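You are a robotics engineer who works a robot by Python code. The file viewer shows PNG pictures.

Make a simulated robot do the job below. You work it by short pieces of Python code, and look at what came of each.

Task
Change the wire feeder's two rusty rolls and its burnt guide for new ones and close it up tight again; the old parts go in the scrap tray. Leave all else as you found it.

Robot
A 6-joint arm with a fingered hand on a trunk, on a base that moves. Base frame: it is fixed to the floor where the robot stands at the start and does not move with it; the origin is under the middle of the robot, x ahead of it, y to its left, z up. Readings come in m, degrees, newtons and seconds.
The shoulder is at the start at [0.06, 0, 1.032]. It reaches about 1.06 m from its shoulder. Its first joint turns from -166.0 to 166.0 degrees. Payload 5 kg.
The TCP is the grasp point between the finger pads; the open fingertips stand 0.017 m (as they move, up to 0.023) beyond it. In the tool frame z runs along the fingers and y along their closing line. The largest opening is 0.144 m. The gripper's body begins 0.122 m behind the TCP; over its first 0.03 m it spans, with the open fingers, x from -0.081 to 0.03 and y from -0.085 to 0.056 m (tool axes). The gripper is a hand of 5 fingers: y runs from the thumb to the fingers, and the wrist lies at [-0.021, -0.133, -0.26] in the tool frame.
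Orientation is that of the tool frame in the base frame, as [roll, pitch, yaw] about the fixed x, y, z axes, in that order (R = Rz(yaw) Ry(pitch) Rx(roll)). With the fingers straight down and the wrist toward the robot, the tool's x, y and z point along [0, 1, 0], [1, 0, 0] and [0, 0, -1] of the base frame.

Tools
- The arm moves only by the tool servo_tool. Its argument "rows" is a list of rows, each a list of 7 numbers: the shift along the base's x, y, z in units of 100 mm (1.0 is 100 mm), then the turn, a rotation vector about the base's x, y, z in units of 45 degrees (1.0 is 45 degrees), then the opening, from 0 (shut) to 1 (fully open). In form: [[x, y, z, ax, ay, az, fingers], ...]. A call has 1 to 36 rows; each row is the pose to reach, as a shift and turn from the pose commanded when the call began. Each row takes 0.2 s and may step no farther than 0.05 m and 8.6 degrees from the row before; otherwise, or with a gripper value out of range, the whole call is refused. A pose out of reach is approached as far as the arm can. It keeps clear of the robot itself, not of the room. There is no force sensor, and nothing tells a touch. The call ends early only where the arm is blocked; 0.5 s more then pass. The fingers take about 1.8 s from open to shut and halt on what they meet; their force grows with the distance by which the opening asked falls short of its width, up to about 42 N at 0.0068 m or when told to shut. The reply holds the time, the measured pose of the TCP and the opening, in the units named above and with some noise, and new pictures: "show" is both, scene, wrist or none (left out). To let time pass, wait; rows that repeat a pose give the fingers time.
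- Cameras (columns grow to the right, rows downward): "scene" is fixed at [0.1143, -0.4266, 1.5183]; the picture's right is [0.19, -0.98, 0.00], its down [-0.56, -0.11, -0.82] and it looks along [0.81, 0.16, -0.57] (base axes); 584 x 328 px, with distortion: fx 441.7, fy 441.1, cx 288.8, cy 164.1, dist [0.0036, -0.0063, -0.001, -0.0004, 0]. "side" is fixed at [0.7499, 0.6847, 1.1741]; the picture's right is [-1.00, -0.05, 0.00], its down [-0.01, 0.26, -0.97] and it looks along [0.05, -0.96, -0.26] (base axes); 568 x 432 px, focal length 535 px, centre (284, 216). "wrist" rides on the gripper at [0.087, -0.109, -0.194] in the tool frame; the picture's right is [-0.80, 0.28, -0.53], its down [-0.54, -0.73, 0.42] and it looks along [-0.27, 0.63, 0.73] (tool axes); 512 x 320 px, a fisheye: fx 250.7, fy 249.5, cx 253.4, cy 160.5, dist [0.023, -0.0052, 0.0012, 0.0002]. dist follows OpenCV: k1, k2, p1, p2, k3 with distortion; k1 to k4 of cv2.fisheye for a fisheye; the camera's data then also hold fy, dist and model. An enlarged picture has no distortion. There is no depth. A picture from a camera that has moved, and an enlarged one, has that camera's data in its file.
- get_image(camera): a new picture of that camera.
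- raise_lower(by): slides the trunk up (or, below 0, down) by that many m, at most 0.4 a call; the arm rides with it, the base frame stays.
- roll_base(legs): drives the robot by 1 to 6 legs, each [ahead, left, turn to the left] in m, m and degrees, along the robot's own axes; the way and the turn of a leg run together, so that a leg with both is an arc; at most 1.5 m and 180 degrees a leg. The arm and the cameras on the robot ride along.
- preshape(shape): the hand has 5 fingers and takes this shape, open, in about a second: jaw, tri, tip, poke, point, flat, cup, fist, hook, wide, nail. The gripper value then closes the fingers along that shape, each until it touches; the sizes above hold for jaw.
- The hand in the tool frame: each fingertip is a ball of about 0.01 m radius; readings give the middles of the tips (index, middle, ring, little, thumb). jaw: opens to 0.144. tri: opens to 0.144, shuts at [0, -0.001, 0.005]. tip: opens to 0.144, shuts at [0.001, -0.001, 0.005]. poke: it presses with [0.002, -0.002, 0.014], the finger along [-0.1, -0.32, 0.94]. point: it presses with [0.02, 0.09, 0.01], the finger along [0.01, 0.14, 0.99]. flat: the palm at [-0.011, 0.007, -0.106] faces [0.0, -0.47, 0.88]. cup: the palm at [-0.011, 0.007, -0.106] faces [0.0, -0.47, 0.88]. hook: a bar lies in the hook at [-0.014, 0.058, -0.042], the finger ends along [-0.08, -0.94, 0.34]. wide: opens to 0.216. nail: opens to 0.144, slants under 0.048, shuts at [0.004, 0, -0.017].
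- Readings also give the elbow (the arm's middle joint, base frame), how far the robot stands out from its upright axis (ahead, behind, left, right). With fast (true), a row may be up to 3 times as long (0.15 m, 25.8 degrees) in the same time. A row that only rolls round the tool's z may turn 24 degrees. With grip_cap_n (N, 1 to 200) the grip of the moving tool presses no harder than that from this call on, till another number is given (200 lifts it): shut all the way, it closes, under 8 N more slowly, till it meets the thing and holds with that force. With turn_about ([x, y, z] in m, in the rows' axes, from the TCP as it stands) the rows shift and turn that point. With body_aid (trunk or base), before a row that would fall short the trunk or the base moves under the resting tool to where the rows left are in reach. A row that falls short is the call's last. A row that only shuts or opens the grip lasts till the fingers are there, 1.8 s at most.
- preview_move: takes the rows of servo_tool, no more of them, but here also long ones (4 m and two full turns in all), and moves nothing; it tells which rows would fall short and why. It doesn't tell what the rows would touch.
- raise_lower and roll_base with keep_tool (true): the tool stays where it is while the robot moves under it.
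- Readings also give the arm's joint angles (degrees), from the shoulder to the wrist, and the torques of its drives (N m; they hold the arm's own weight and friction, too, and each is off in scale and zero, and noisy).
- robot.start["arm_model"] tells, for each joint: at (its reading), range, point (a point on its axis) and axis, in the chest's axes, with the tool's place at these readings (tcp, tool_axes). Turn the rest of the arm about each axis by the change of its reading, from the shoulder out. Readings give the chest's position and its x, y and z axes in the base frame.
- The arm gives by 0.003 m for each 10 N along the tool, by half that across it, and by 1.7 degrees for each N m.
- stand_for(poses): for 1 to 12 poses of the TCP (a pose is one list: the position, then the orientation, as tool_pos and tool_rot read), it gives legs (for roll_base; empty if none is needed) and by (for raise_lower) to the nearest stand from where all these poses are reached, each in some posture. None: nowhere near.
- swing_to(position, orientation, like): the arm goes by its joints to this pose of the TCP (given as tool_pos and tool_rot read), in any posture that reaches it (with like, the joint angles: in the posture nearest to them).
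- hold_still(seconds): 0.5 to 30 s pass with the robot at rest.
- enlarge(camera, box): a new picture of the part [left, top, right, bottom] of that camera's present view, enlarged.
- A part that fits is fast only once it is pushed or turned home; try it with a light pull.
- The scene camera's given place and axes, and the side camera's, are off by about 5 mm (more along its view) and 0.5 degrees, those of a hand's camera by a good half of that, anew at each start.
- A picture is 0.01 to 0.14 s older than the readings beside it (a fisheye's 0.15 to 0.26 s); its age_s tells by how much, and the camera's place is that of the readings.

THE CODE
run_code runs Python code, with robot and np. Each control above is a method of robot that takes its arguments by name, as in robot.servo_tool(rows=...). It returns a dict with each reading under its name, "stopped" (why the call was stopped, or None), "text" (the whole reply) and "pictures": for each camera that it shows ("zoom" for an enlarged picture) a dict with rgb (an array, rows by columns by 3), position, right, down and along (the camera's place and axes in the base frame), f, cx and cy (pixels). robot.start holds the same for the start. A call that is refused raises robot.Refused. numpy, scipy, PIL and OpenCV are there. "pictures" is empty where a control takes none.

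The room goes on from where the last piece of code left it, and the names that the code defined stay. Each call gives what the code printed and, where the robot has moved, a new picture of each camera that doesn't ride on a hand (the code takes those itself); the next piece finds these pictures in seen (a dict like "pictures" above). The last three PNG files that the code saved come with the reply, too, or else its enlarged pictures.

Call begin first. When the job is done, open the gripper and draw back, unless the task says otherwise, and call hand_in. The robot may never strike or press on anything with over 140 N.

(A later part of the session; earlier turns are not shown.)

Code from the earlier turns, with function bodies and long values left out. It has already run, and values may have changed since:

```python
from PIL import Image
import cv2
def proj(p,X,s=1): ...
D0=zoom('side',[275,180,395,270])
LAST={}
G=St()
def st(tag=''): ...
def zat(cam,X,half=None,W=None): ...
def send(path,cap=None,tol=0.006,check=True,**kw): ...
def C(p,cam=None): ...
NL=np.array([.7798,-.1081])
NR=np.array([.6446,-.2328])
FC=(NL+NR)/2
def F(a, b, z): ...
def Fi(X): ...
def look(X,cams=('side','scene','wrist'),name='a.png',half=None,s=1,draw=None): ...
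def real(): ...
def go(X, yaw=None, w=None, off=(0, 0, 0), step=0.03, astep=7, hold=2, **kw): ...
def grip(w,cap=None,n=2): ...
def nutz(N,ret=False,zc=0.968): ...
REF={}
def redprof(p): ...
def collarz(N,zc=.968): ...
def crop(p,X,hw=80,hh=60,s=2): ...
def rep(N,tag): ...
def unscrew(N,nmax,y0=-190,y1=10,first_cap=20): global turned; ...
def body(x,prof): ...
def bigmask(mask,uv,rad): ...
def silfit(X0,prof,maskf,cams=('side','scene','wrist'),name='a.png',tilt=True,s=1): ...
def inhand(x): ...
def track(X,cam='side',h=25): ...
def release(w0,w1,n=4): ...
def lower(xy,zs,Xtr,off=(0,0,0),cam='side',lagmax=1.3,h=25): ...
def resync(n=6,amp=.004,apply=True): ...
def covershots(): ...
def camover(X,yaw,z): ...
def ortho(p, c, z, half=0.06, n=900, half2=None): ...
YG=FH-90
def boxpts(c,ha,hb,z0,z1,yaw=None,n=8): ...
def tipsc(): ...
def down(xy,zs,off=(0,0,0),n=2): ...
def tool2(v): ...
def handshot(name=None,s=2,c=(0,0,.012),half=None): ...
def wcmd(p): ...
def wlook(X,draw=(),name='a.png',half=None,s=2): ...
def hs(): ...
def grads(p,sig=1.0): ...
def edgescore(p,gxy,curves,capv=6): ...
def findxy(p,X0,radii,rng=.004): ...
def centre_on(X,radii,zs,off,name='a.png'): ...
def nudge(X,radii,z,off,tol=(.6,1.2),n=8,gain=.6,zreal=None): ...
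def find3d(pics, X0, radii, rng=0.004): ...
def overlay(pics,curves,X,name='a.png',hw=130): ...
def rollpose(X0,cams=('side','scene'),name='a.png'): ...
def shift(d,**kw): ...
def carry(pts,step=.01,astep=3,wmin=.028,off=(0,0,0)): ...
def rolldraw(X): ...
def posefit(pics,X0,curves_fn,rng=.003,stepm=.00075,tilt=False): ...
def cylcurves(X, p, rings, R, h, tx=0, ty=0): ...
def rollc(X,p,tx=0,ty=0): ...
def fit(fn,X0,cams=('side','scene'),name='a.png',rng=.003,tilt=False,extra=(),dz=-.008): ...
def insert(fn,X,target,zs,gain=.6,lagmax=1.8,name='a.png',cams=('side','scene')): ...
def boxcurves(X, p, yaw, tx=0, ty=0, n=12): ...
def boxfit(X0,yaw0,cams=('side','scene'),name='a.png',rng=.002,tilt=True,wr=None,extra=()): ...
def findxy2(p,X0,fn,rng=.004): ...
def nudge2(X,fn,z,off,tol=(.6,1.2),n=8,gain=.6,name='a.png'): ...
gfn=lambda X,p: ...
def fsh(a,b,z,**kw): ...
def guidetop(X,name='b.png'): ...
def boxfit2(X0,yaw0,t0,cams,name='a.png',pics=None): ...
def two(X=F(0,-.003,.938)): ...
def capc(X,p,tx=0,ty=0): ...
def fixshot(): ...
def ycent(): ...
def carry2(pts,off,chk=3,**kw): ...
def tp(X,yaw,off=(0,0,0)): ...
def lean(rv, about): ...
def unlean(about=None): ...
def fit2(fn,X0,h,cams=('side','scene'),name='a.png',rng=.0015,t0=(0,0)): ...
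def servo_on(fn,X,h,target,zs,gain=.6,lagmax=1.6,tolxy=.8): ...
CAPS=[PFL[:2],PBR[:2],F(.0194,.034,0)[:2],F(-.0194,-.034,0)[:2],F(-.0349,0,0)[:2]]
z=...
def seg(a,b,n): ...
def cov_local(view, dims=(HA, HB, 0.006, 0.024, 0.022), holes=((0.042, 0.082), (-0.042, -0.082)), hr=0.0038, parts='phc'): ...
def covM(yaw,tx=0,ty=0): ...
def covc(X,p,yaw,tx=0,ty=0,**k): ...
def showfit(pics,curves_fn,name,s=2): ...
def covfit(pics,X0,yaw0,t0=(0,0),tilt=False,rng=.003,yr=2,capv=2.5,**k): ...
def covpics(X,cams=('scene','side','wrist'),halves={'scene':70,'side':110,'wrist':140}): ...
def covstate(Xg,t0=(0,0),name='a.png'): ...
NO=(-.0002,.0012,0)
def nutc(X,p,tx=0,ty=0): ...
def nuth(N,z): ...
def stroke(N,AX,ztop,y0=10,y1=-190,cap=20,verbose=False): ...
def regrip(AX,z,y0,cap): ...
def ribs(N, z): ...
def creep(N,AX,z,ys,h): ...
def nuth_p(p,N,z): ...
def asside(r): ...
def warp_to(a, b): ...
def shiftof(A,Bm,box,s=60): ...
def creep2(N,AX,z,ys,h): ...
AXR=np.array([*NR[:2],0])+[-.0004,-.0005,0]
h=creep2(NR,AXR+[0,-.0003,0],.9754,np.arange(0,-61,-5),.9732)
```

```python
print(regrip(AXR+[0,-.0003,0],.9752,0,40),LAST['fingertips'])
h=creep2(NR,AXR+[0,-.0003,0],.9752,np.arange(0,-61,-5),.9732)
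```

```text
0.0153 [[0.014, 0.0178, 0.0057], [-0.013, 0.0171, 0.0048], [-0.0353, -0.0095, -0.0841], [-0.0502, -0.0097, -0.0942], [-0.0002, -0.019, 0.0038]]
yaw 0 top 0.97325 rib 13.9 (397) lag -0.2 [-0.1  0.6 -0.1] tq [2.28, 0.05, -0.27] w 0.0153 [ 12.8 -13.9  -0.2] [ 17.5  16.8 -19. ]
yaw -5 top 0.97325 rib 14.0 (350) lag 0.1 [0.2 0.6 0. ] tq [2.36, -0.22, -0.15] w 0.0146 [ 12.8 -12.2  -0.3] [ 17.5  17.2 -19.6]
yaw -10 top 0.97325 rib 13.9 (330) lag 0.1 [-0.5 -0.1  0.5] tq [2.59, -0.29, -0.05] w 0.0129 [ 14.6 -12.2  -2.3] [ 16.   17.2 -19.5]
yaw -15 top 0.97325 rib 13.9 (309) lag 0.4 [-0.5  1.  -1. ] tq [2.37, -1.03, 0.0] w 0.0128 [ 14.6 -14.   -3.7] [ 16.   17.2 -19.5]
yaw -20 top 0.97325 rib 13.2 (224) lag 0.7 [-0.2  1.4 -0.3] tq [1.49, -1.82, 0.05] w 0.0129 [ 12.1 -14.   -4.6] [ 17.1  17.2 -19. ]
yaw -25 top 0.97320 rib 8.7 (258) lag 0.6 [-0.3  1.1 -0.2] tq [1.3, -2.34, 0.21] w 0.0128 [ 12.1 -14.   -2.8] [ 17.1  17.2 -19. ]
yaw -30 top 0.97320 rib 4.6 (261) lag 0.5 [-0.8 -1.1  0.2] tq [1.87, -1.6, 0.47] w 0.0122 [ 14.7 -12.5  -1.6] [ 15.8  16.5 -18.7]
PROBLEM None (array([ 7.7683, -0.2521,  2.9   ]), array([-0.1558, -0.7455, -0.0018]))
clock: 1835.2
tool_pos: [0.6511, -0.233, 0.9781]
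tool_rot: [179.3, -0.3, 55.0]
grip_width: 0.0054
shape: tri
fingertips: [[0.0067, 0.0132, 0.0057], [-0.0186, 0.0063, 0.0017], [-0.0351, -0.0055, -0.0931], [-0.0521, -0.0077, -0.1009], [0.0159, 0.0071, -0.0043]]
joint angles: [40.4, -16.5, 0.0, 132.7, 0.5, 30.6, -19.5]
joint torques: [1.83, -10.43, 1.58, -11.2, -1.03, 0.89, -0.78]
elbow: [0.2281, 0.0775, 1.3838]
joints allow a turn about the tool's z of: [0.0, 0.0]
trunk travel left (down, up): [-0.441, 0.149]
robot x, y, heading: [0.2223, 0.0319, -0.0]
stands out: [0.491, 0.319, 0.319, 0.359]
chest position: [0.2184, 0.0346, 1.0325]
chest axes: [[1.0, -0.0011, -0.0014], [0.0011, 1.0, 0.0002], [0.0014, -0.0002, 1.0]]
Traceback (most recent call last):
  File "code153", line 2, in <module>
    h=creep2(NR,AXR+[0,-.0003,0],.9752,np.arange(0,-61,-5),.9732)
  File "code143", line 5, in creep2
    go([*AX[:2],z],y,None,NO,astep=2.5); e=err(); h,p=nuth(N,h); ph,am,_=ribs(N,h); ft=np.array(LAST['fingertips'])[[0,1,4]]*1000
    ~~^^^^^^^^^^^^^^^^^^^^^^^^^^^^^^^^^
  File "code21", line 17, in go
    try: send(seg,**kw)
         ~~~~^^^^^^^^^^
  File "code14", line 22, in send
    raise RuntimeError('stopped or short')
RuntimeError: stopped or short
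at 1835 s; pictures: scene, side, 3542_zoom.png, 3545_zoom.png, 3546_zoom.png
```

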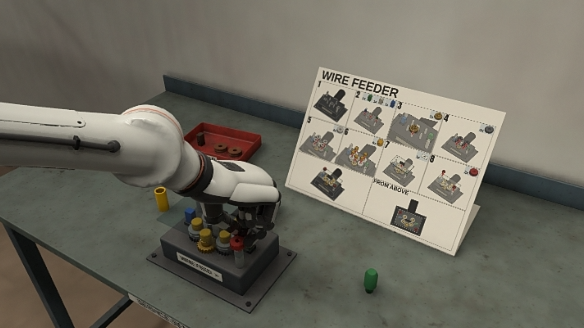

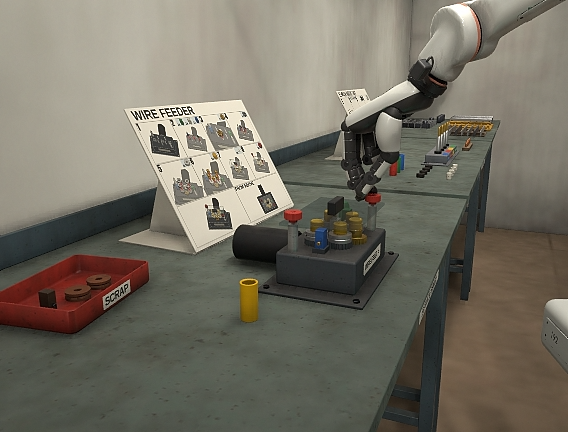

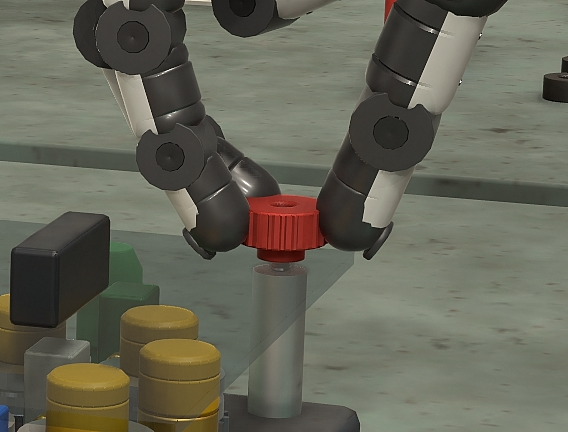

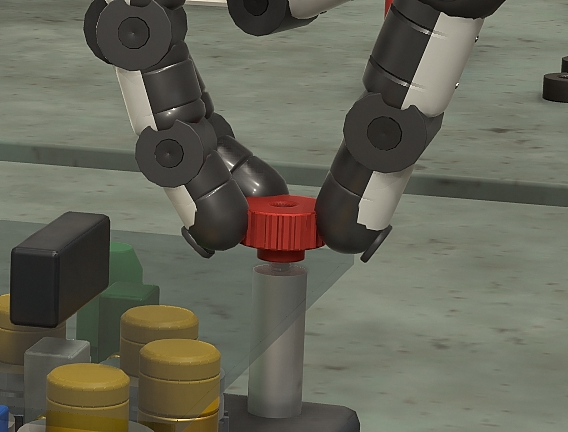

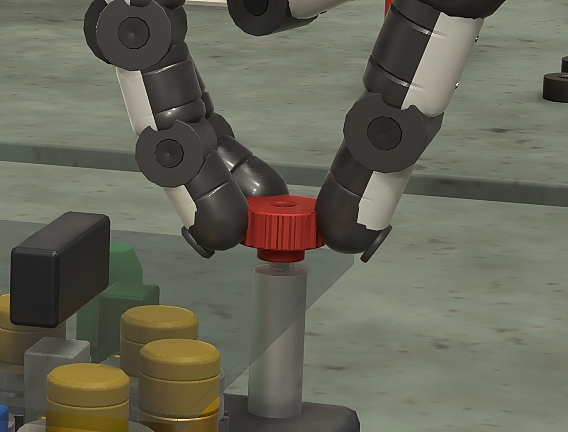

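```python
meas=G.p.copy()
G.p,G.R=tp(np.array([*(AXR+[0,-.0003,0])[:2],.9752]),-35,NO); G.yaw=-35
tgt=meas+[.002,0,.001]
send([(G.p+(tgt-G.p)*k/4,G.R,.008) for k in (1,2,3,4)]+[(tgt,G.R,.008)]*2,cap=5,check=False,tol=.012); st(); print(LAST['fingertips'],LAST['joint torques'])
look([*NR[:2],.97],cams=('side','scene'),name='b.png')
shift([0,0,.022],step=.003,tol=.012); st()
grip(.042); print(LAST['fingertips'])
look([*NR[:2],.97],cams=('side','scene'))
print(nuth(NR,.9732)[0],ribs(NR,.9732)[:2])
```

```text
PROBLEM None (array([11.5,  1.1,  6.8]), array([ 0.1038, -1.4174, -0.2086]))
clock: 1836.9
tool_pos: [0.6646, -0.2319, 0.9859]
tool_rot: [178.9, -0.9, 54.8]
grip_width: 0.008
shape: tri
fingertips: [[0.0116, 0.0151, 0.0062], [-0.0115, 0.0146, 0.0057], [-0.0359, -0.0104, -0.0784], [-0.051, -0.0121, -0.088], [0.0047, -0.0051, 0.0031]]
joint angles: [39.1, -15.8, 0.0, 131.0, -0.9, 31.1, -16.8]
joint torques: [6.66, -8.7, 1.69, -6.18, -4.2, 1.32, -1.96]
elbow: [0.2323, 0.0723, 1.3837]
joints allow a turn about the tool's z of: [0.0, 0.0]
trunk travel left (down, up): [-0.441, 0.149]
robot x, y, heading: [0.2225, 0.0319, -0.0]
stands out: [0.503, 0.319, 0.319, 0.358]
chest position: [0.2212, 0.0361, 1.0331]
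chest axes: [[1.0, -0.0009, -0.0021], [0.0009, 1.0, -0.0004], [0.0021, 0.0004, 1.0]]
Traceback (most recent call last):
  File "code154", line 4, in <module>
    send([(G.p+(tgt-G.p)*k/4,G.R,.008) for k in (1,2,3,4)]+[(tgt,G.R,.008)]*2,cap=5,check=False,tol=.012); st(); print(LAST['fingertips'],LAST['joint torques'])
    ~~~~^^^^^^^^^^^^^^^^^^^^^^^^^^^^^^^^^^^^^^^^^^^^^^^^^^^^^^^^^^^^^^^^^^^^^^^^^^^^^^^^^^^^^^^^^^^^^^^^^
  File "code14", line 22, in send
    raise RuntimeError('stopped or short')
RuntimeError: stopped or short
at 1837 s; pictures: scene, side
```

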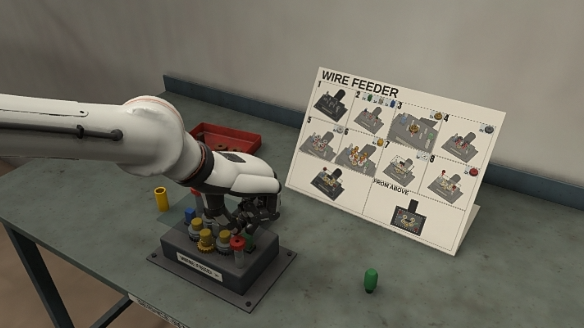

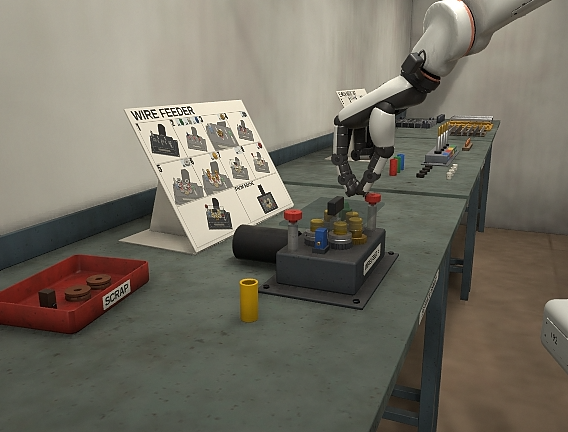

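```python
meas=G.p.copy(); _,Rc=tp(np.array([*NR[:2],.9752]),-35,NO)
G.p,G.R,G.yaw,G.w=tgt.copy(),Rc,-35,.008
t2=meas+[.008,-.002,.006]; t3=t2+[0,0,.03]
send([(tgt+(t2-tgt)*k/4,Rc,.008) for k in (1,2,3,4)]+[(t2+(t3-t2)*k/4,Rc,.008) for k in (1,2,3,4)]+[(t3,Rc,.008)]*2,check=False,tol=.02); st(); print(LAST['fingertips'],LAST['joint torques'])
grip(.042,cap=20); print(LAST['fingertips'])
look([*NR[:2],.97],cams=('side','scene'),name='v',s=2)
print(nuth(NR,.9732)[0],ribs(NR,.9732)[:2],collarz(NR)[:2])
```

```text
t 1839.0 pos [ 0.6727 -0.2343  1.0215] yaw -35.1 w 0.0081 err [ 0.1 -0.4 -0.4] [-0.03 -0.22 -0.1 ] q [37.5, -15.4, 0.0, 125.1, -7.1, 38.6, -14.3]
[[0.0123, 0.0137, 0.0052], [-0.0122, 0.0133, 0.0042], [-0.0359, -0.0104, -0.0784], [-0.051, -0.0121, -0.088], [0.0002, -0.0147, 0.0038]] [-0.85, -12.66, 2.18, -17.95, 0.43, -1.91, -0.26]
[[0.0125, 0.0309, 0.006], [-0.0124, 0.0315, 0.0056], [-0.0359, -0.0104, -0.0784], [-0.051, -0.0121, -0.088], [-0.0003, -0.0321, 0.0042]]
0.9732999999999997 (np.float64(5.503566835039416), np.float64(206.97955198426172)) (np.float64(0.9732), np.float64(0.9574))
at 1840 s; pictures: scene, side, v0.png, v1.png
```

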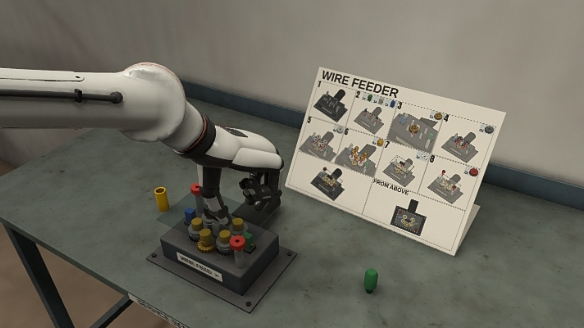

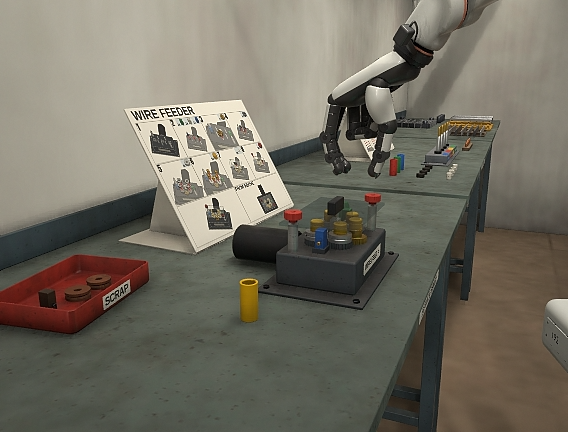

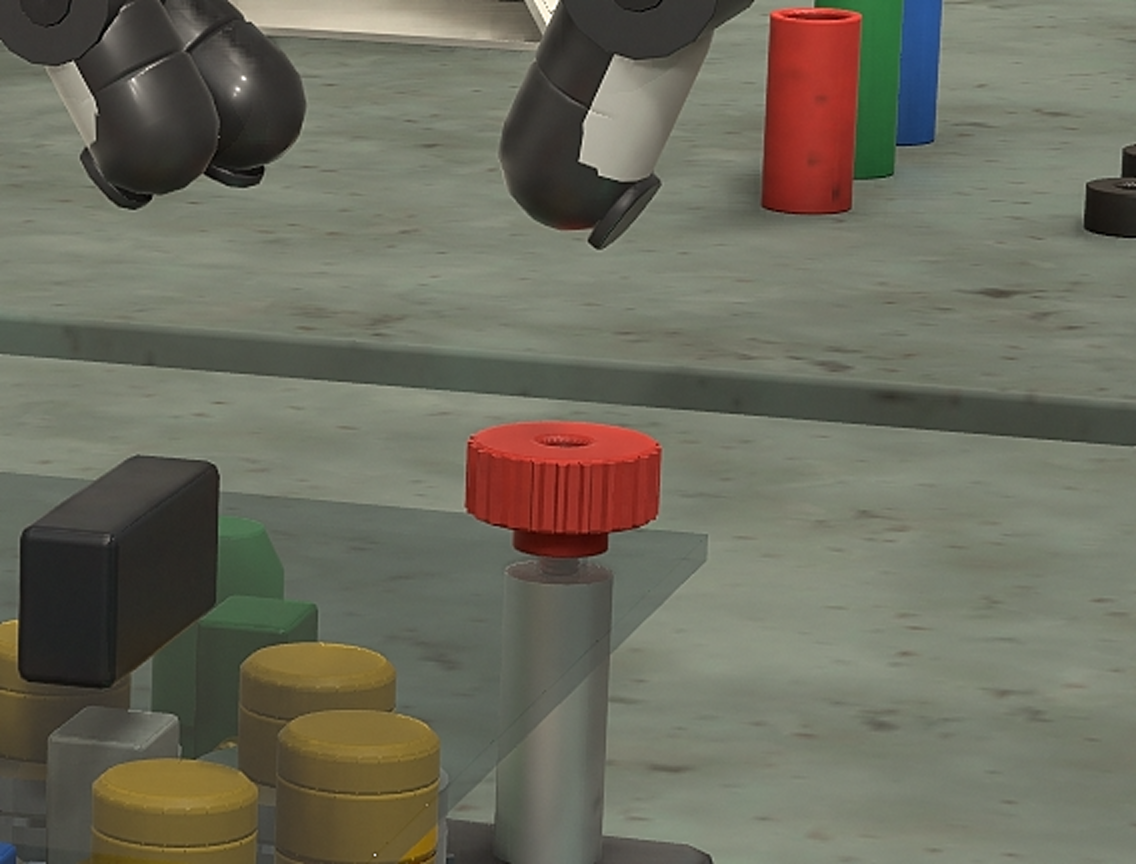

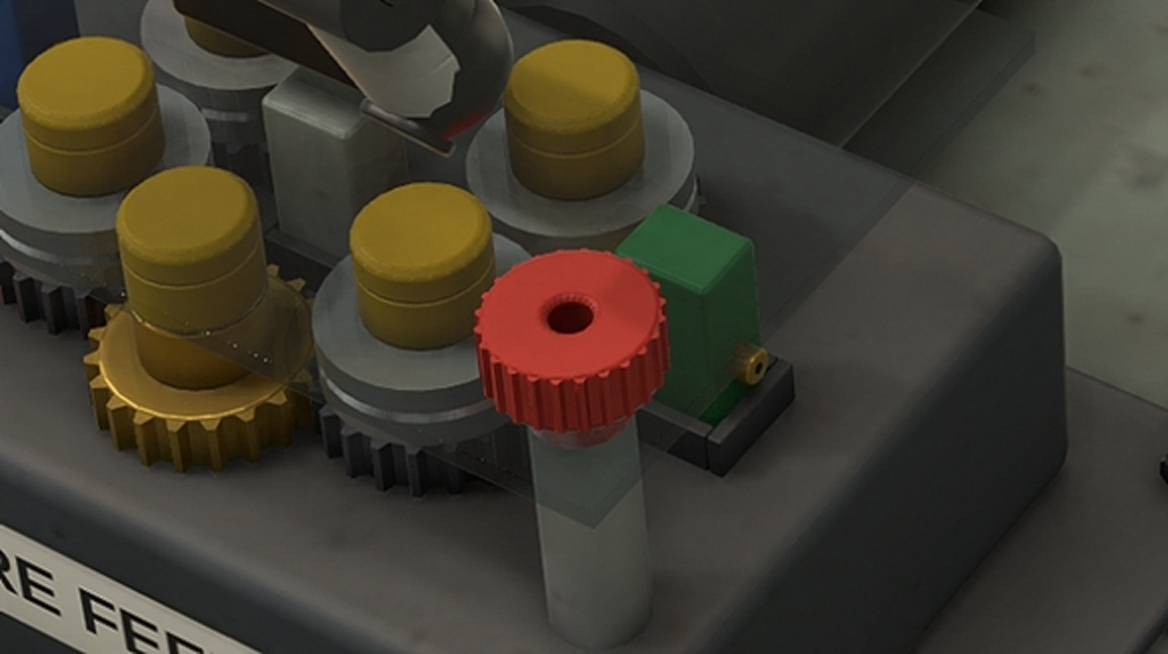

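```python
go([*G.p[:2],1.10],-20,step=.02)
ims=[]
for k,N_ in (('L',NL),('R',NR)):
    p=C(zat('side',[*N_[:2],.966])); A=warp_to(C(REF[k]),p)
    u,v=proj(p,[*N_[:2],.9733])[0].astype(int); sc=p['f']/((np.array([*N_[:2],.966])-p['position'])@p['along'])/1000
    nb=(u-int(14.5*sc),v-int(4*sc),u+int(14.5*sc),v+int(17*sc)); pb=(u-int(10*sc),v+int(19*sc),u+int(10*sc),v+int(28*sc))
    a,b=shiftof(A,p['rgb'],nb,12),shiftof(A,p['rgb'],pb,12)
    print(k,'nut',a,'post',b,'now minus original (mm) %.3f'%((a[0][1]-b[0][1])/sc),'fit now %.5f orig %.5f'%(nuth_p(p,N_,.9733),nuth_p(C(REF[k]),N_,.9733)))
    ims+= [cv2.resize(im[v-30:v+130,u-70:u+70],None,fx=2,fy=2,interpolation=cv2.INTER_CUBIC) for im in (A,p['rgb'])]
Image.fromarray(np.hstack(ims)).save('a.png')
for P in CAPS: fit2(capc,[*P[:2],.9487],.016,rng=.001,name=None)
r=boxfit(F(0,0,.9465),YG,tilt=False,name='b.png',rng=.0015)
Xh,yh,th,H=covstate(np.array([*FC[:2],.9575]),(0,0),name='c.png')
```

```text
L nut (array([-0.59, -0.27]), 0.92) post (array([ 0.02, -0.21]), 0.94) now minus original (mm) -0.015 fit now 0.97328 orig 0.97350
R nut (array([ 0.05, -0.49]), 0.9) post (array([-0.09,  0.05]), 0.96) now minus original (mm) -0.157 fit now 0.97335 orig 0.97348
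top [ 0.7056 -0.1317  0.9488] bottom [ 0.7058 -0.1323  0.9328] tilt [-2.2 -0.9] score 167
top [ 0.7187 -0.2091  0.9487] bottom [ 0.7189 -0.2091  0.9327] tilt [-0.1 -0.7] score 123
top [ 0.7421 -0.144   0.9492] bottom [ 0.7424 -0.1449  0.9333] tilt [-3.2 -0.9] score 99
top [ 0.6822 -0.1954  0.9489] bottom [ 0.6823 -0.1961  0.9329] tilt [-2.4 -0.4] score 145
top [ 0.6798 -0.1576  0.9491] bottom [ 0.6796 -0.1589  0.9331] tilt [-4.4  0.7] score 147
box top [ 0.7114 -0.1708  0.9465] bottom [ 0.7114 -0.1708  0.9105] yaw -112.4 tilt [0. 0.] score 103 in tool [ 72.5  14.9 153.5]
cover [ 0.7119 -0.1698  0.9576] yaw -20.07 tilt [ 0.1 -0.2] score 1008 | hole L [-0.3  0.6] z 0.9538 hole R [-0.3  0.6] z 0.9533
at 1842 s; pictures: scene, side, a.png, b.png, c.png
```

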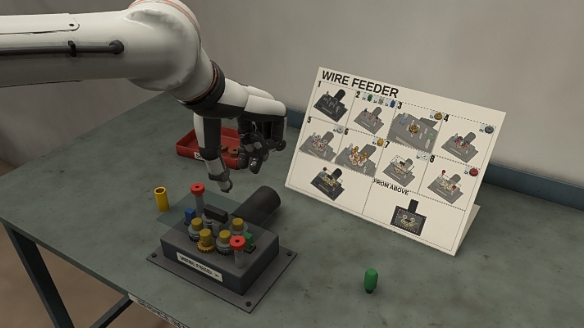

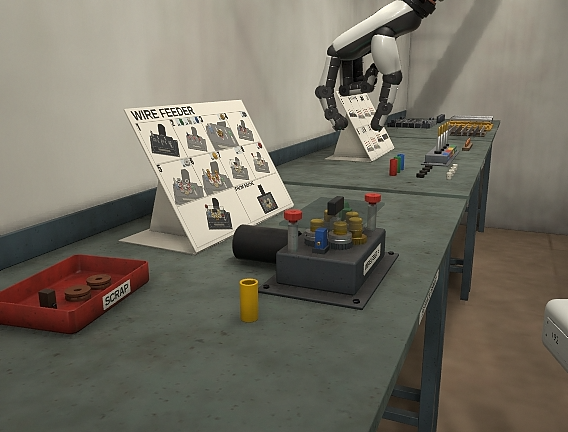

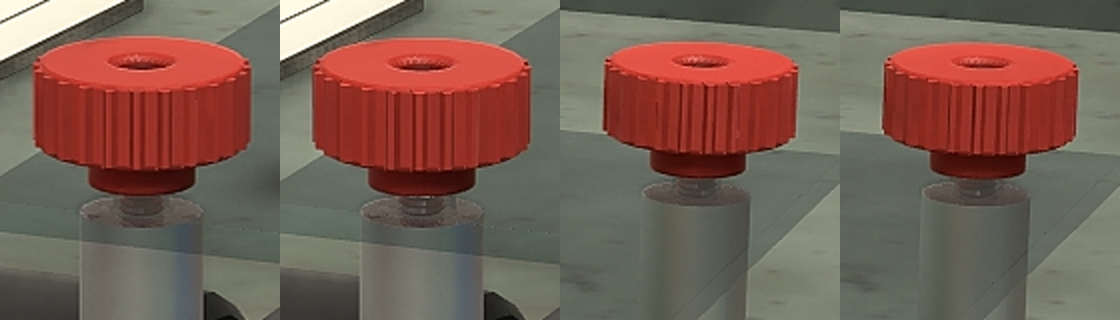

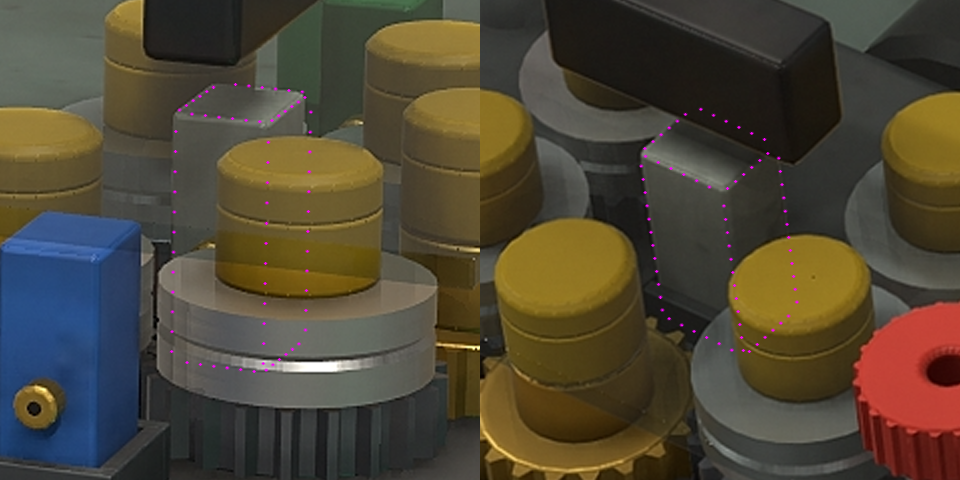

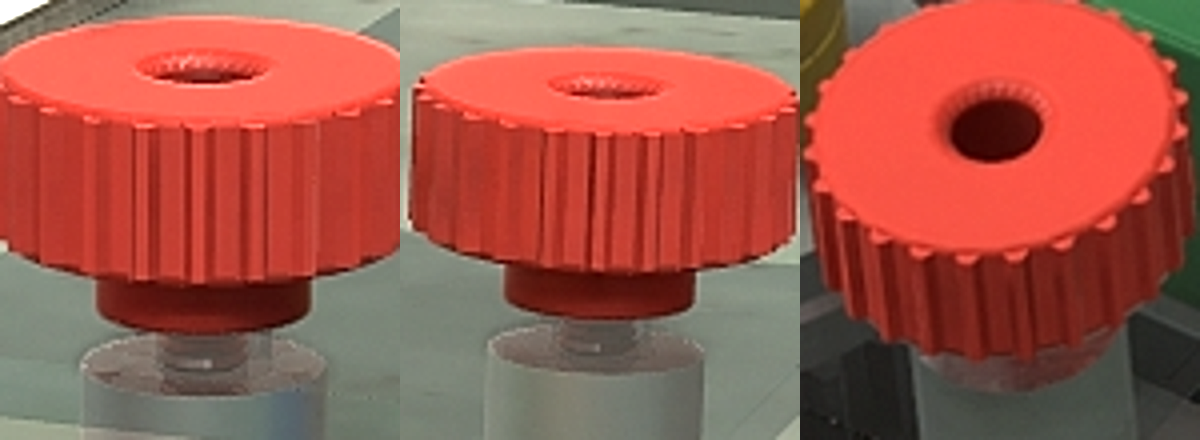

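```python
go([.62,-.10,1.18],-20,step=.025)
grip(.10,cap=200)
go([.58,-.02,1.22],-10,step=.025); st()
ps=robot.get_image(camera='side')['pictures']['side']['rgb']; pc=robot.get_image(camera='scene')['pictures']['scene']['rgb']
s0=robot.start['pictures']; print(s0.keys())
Image.fromarray(np.hstack([s0['scene']['rgb'],pc])).save('a.png')
d0=s0['side']['rgb'] if 'side' in s0 else D0['rgb']
Image.fromarray(np.hstack([d0,ps])).save('b.png')
z=robot.enlarge(camera='scene',box=[160,105,280,173])['pictures']['zoom']['rgb']
z2=robot.enlarge(camera='scene',box=[140,170,310,266])['pictures']['zoom']['rgb']
Hh=max(z.shape[0],z2.shape[0]); Image.fromarray(np.hstack([np.pad(i,((0,Hh-i.shape[0]),(0,0),(0,0))) for i in (z,z2)])).save('c.png')
```

```text
Traceback (most recent call last):
  File "code157", line 1, in <module>
    go([.62,-.10,1.18],-20,step=.025)
    ~~^^^^^^^^^^^^^^^^^^^^^^^^^^^^^^^
  File "code21", line 17, in go
    try: send(seg,**kw)
         ~~~~^^^^^^^^^^
  File "code14", line 12, in send
    if fs and 'row' in str(fs)[:5]: raise RuntimeError('preview: '+str(fs))
                                    ^^^^^^^^^^^^^^^^^^^^^^^^^^^^^^^^^^^^^^^
RuntimeError: preview: row 3, 4, 5, 6, 7, 8, 9 (row 3: the arm would meet the robot's body; short by 0.003 m and 0.0 degrees; another posture of the arm reaches the last pose; with body_aid the robot looks for a place from which the rows are in reach)
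at 1842 s; pictures: scene, side
```

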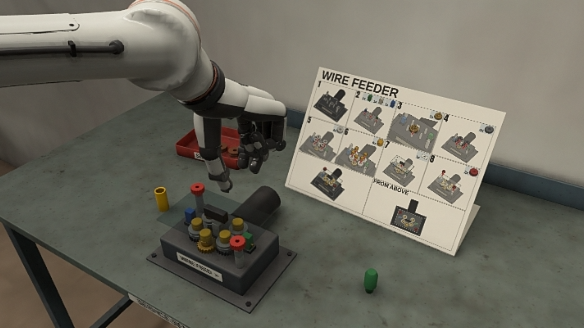

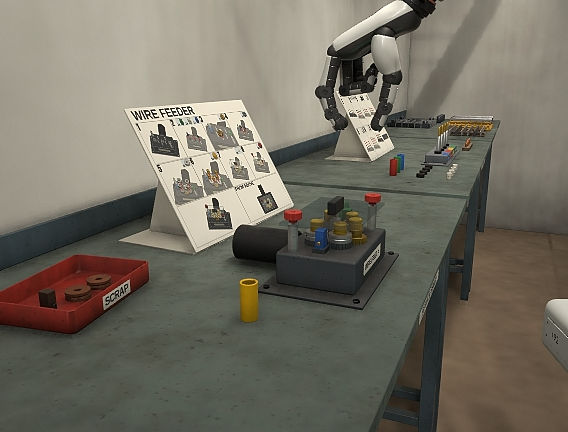

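```python
go([.76,-.15,1.15],-20,step=.025)
grip(.10,cap=200)
go([.76,.25,1.18],-20,step=.03); st()
ps=robot.get_image(camera='side')['pictures']['side']['rgb']; pc=robot.get_image(camera='scene')['pictures']['scene']['rgb']
s0=robot.start['pictures']; print(s0.keys())
Image.fromarray(np.hstack([s0['scene']['rgb'],pc])).save('a.png')
d0=s0['side']['rgb'] if 'side' in s0 else D0['rgb']
Image.fromarray(np.hstack([d0,ps])).save('b.png')
z=robot.enlarge(camera='scene',box=[160,105,280,173])['pictures']['zoom']['rgb']
z2=robot.enlarge(camera='scene',box=[140,170,310,266])['pictures']['zoom']['rgb']
Hh=max(z.shape[0],z2.shape[0]); Image.fromarray(np.hstack([np.pad(i,((0,Hh-i.shape[0]),(0,0),(0,0))) for i in (z,z2)])).save('c.png')
```

```text
t 1848.9 pos [0.7612 0.2492 1.1797] yaw -20.2 w 0.0984 err [ 1.2 -0.8 -0.3] [-0.16 -0.15 -0.2 ] q [-34.6, -3.9, 0.0, 92.1, -55.8, 84.4, 35.1]
dict_keys(['scene', 'wrist', 'side'])
at 1849 s; pictures: scene, side, a.png, b.png, c.png
```

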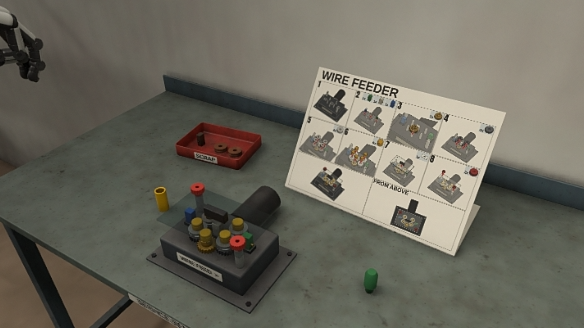

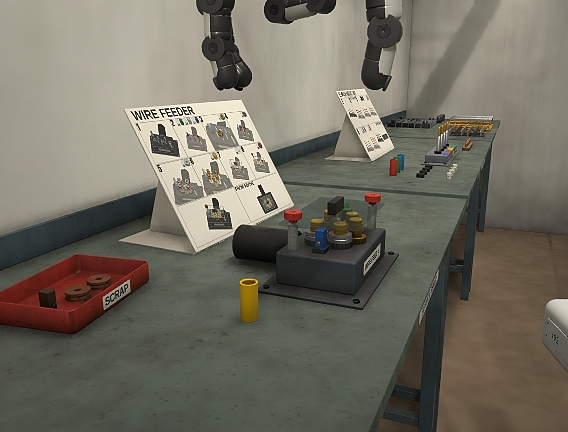

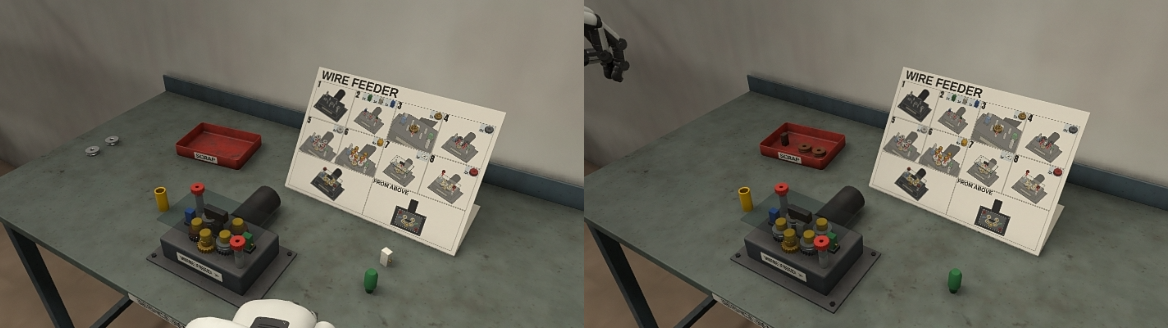

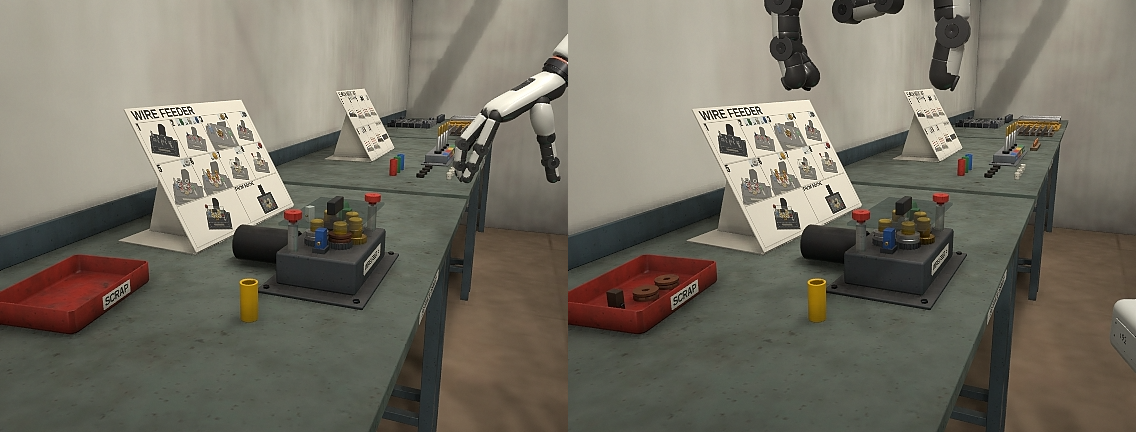

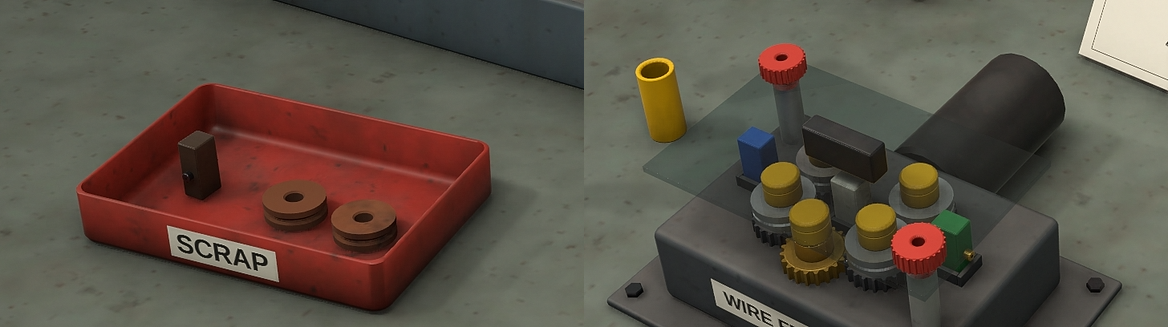

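Request:
hand_in()

```text
Handed in.
```

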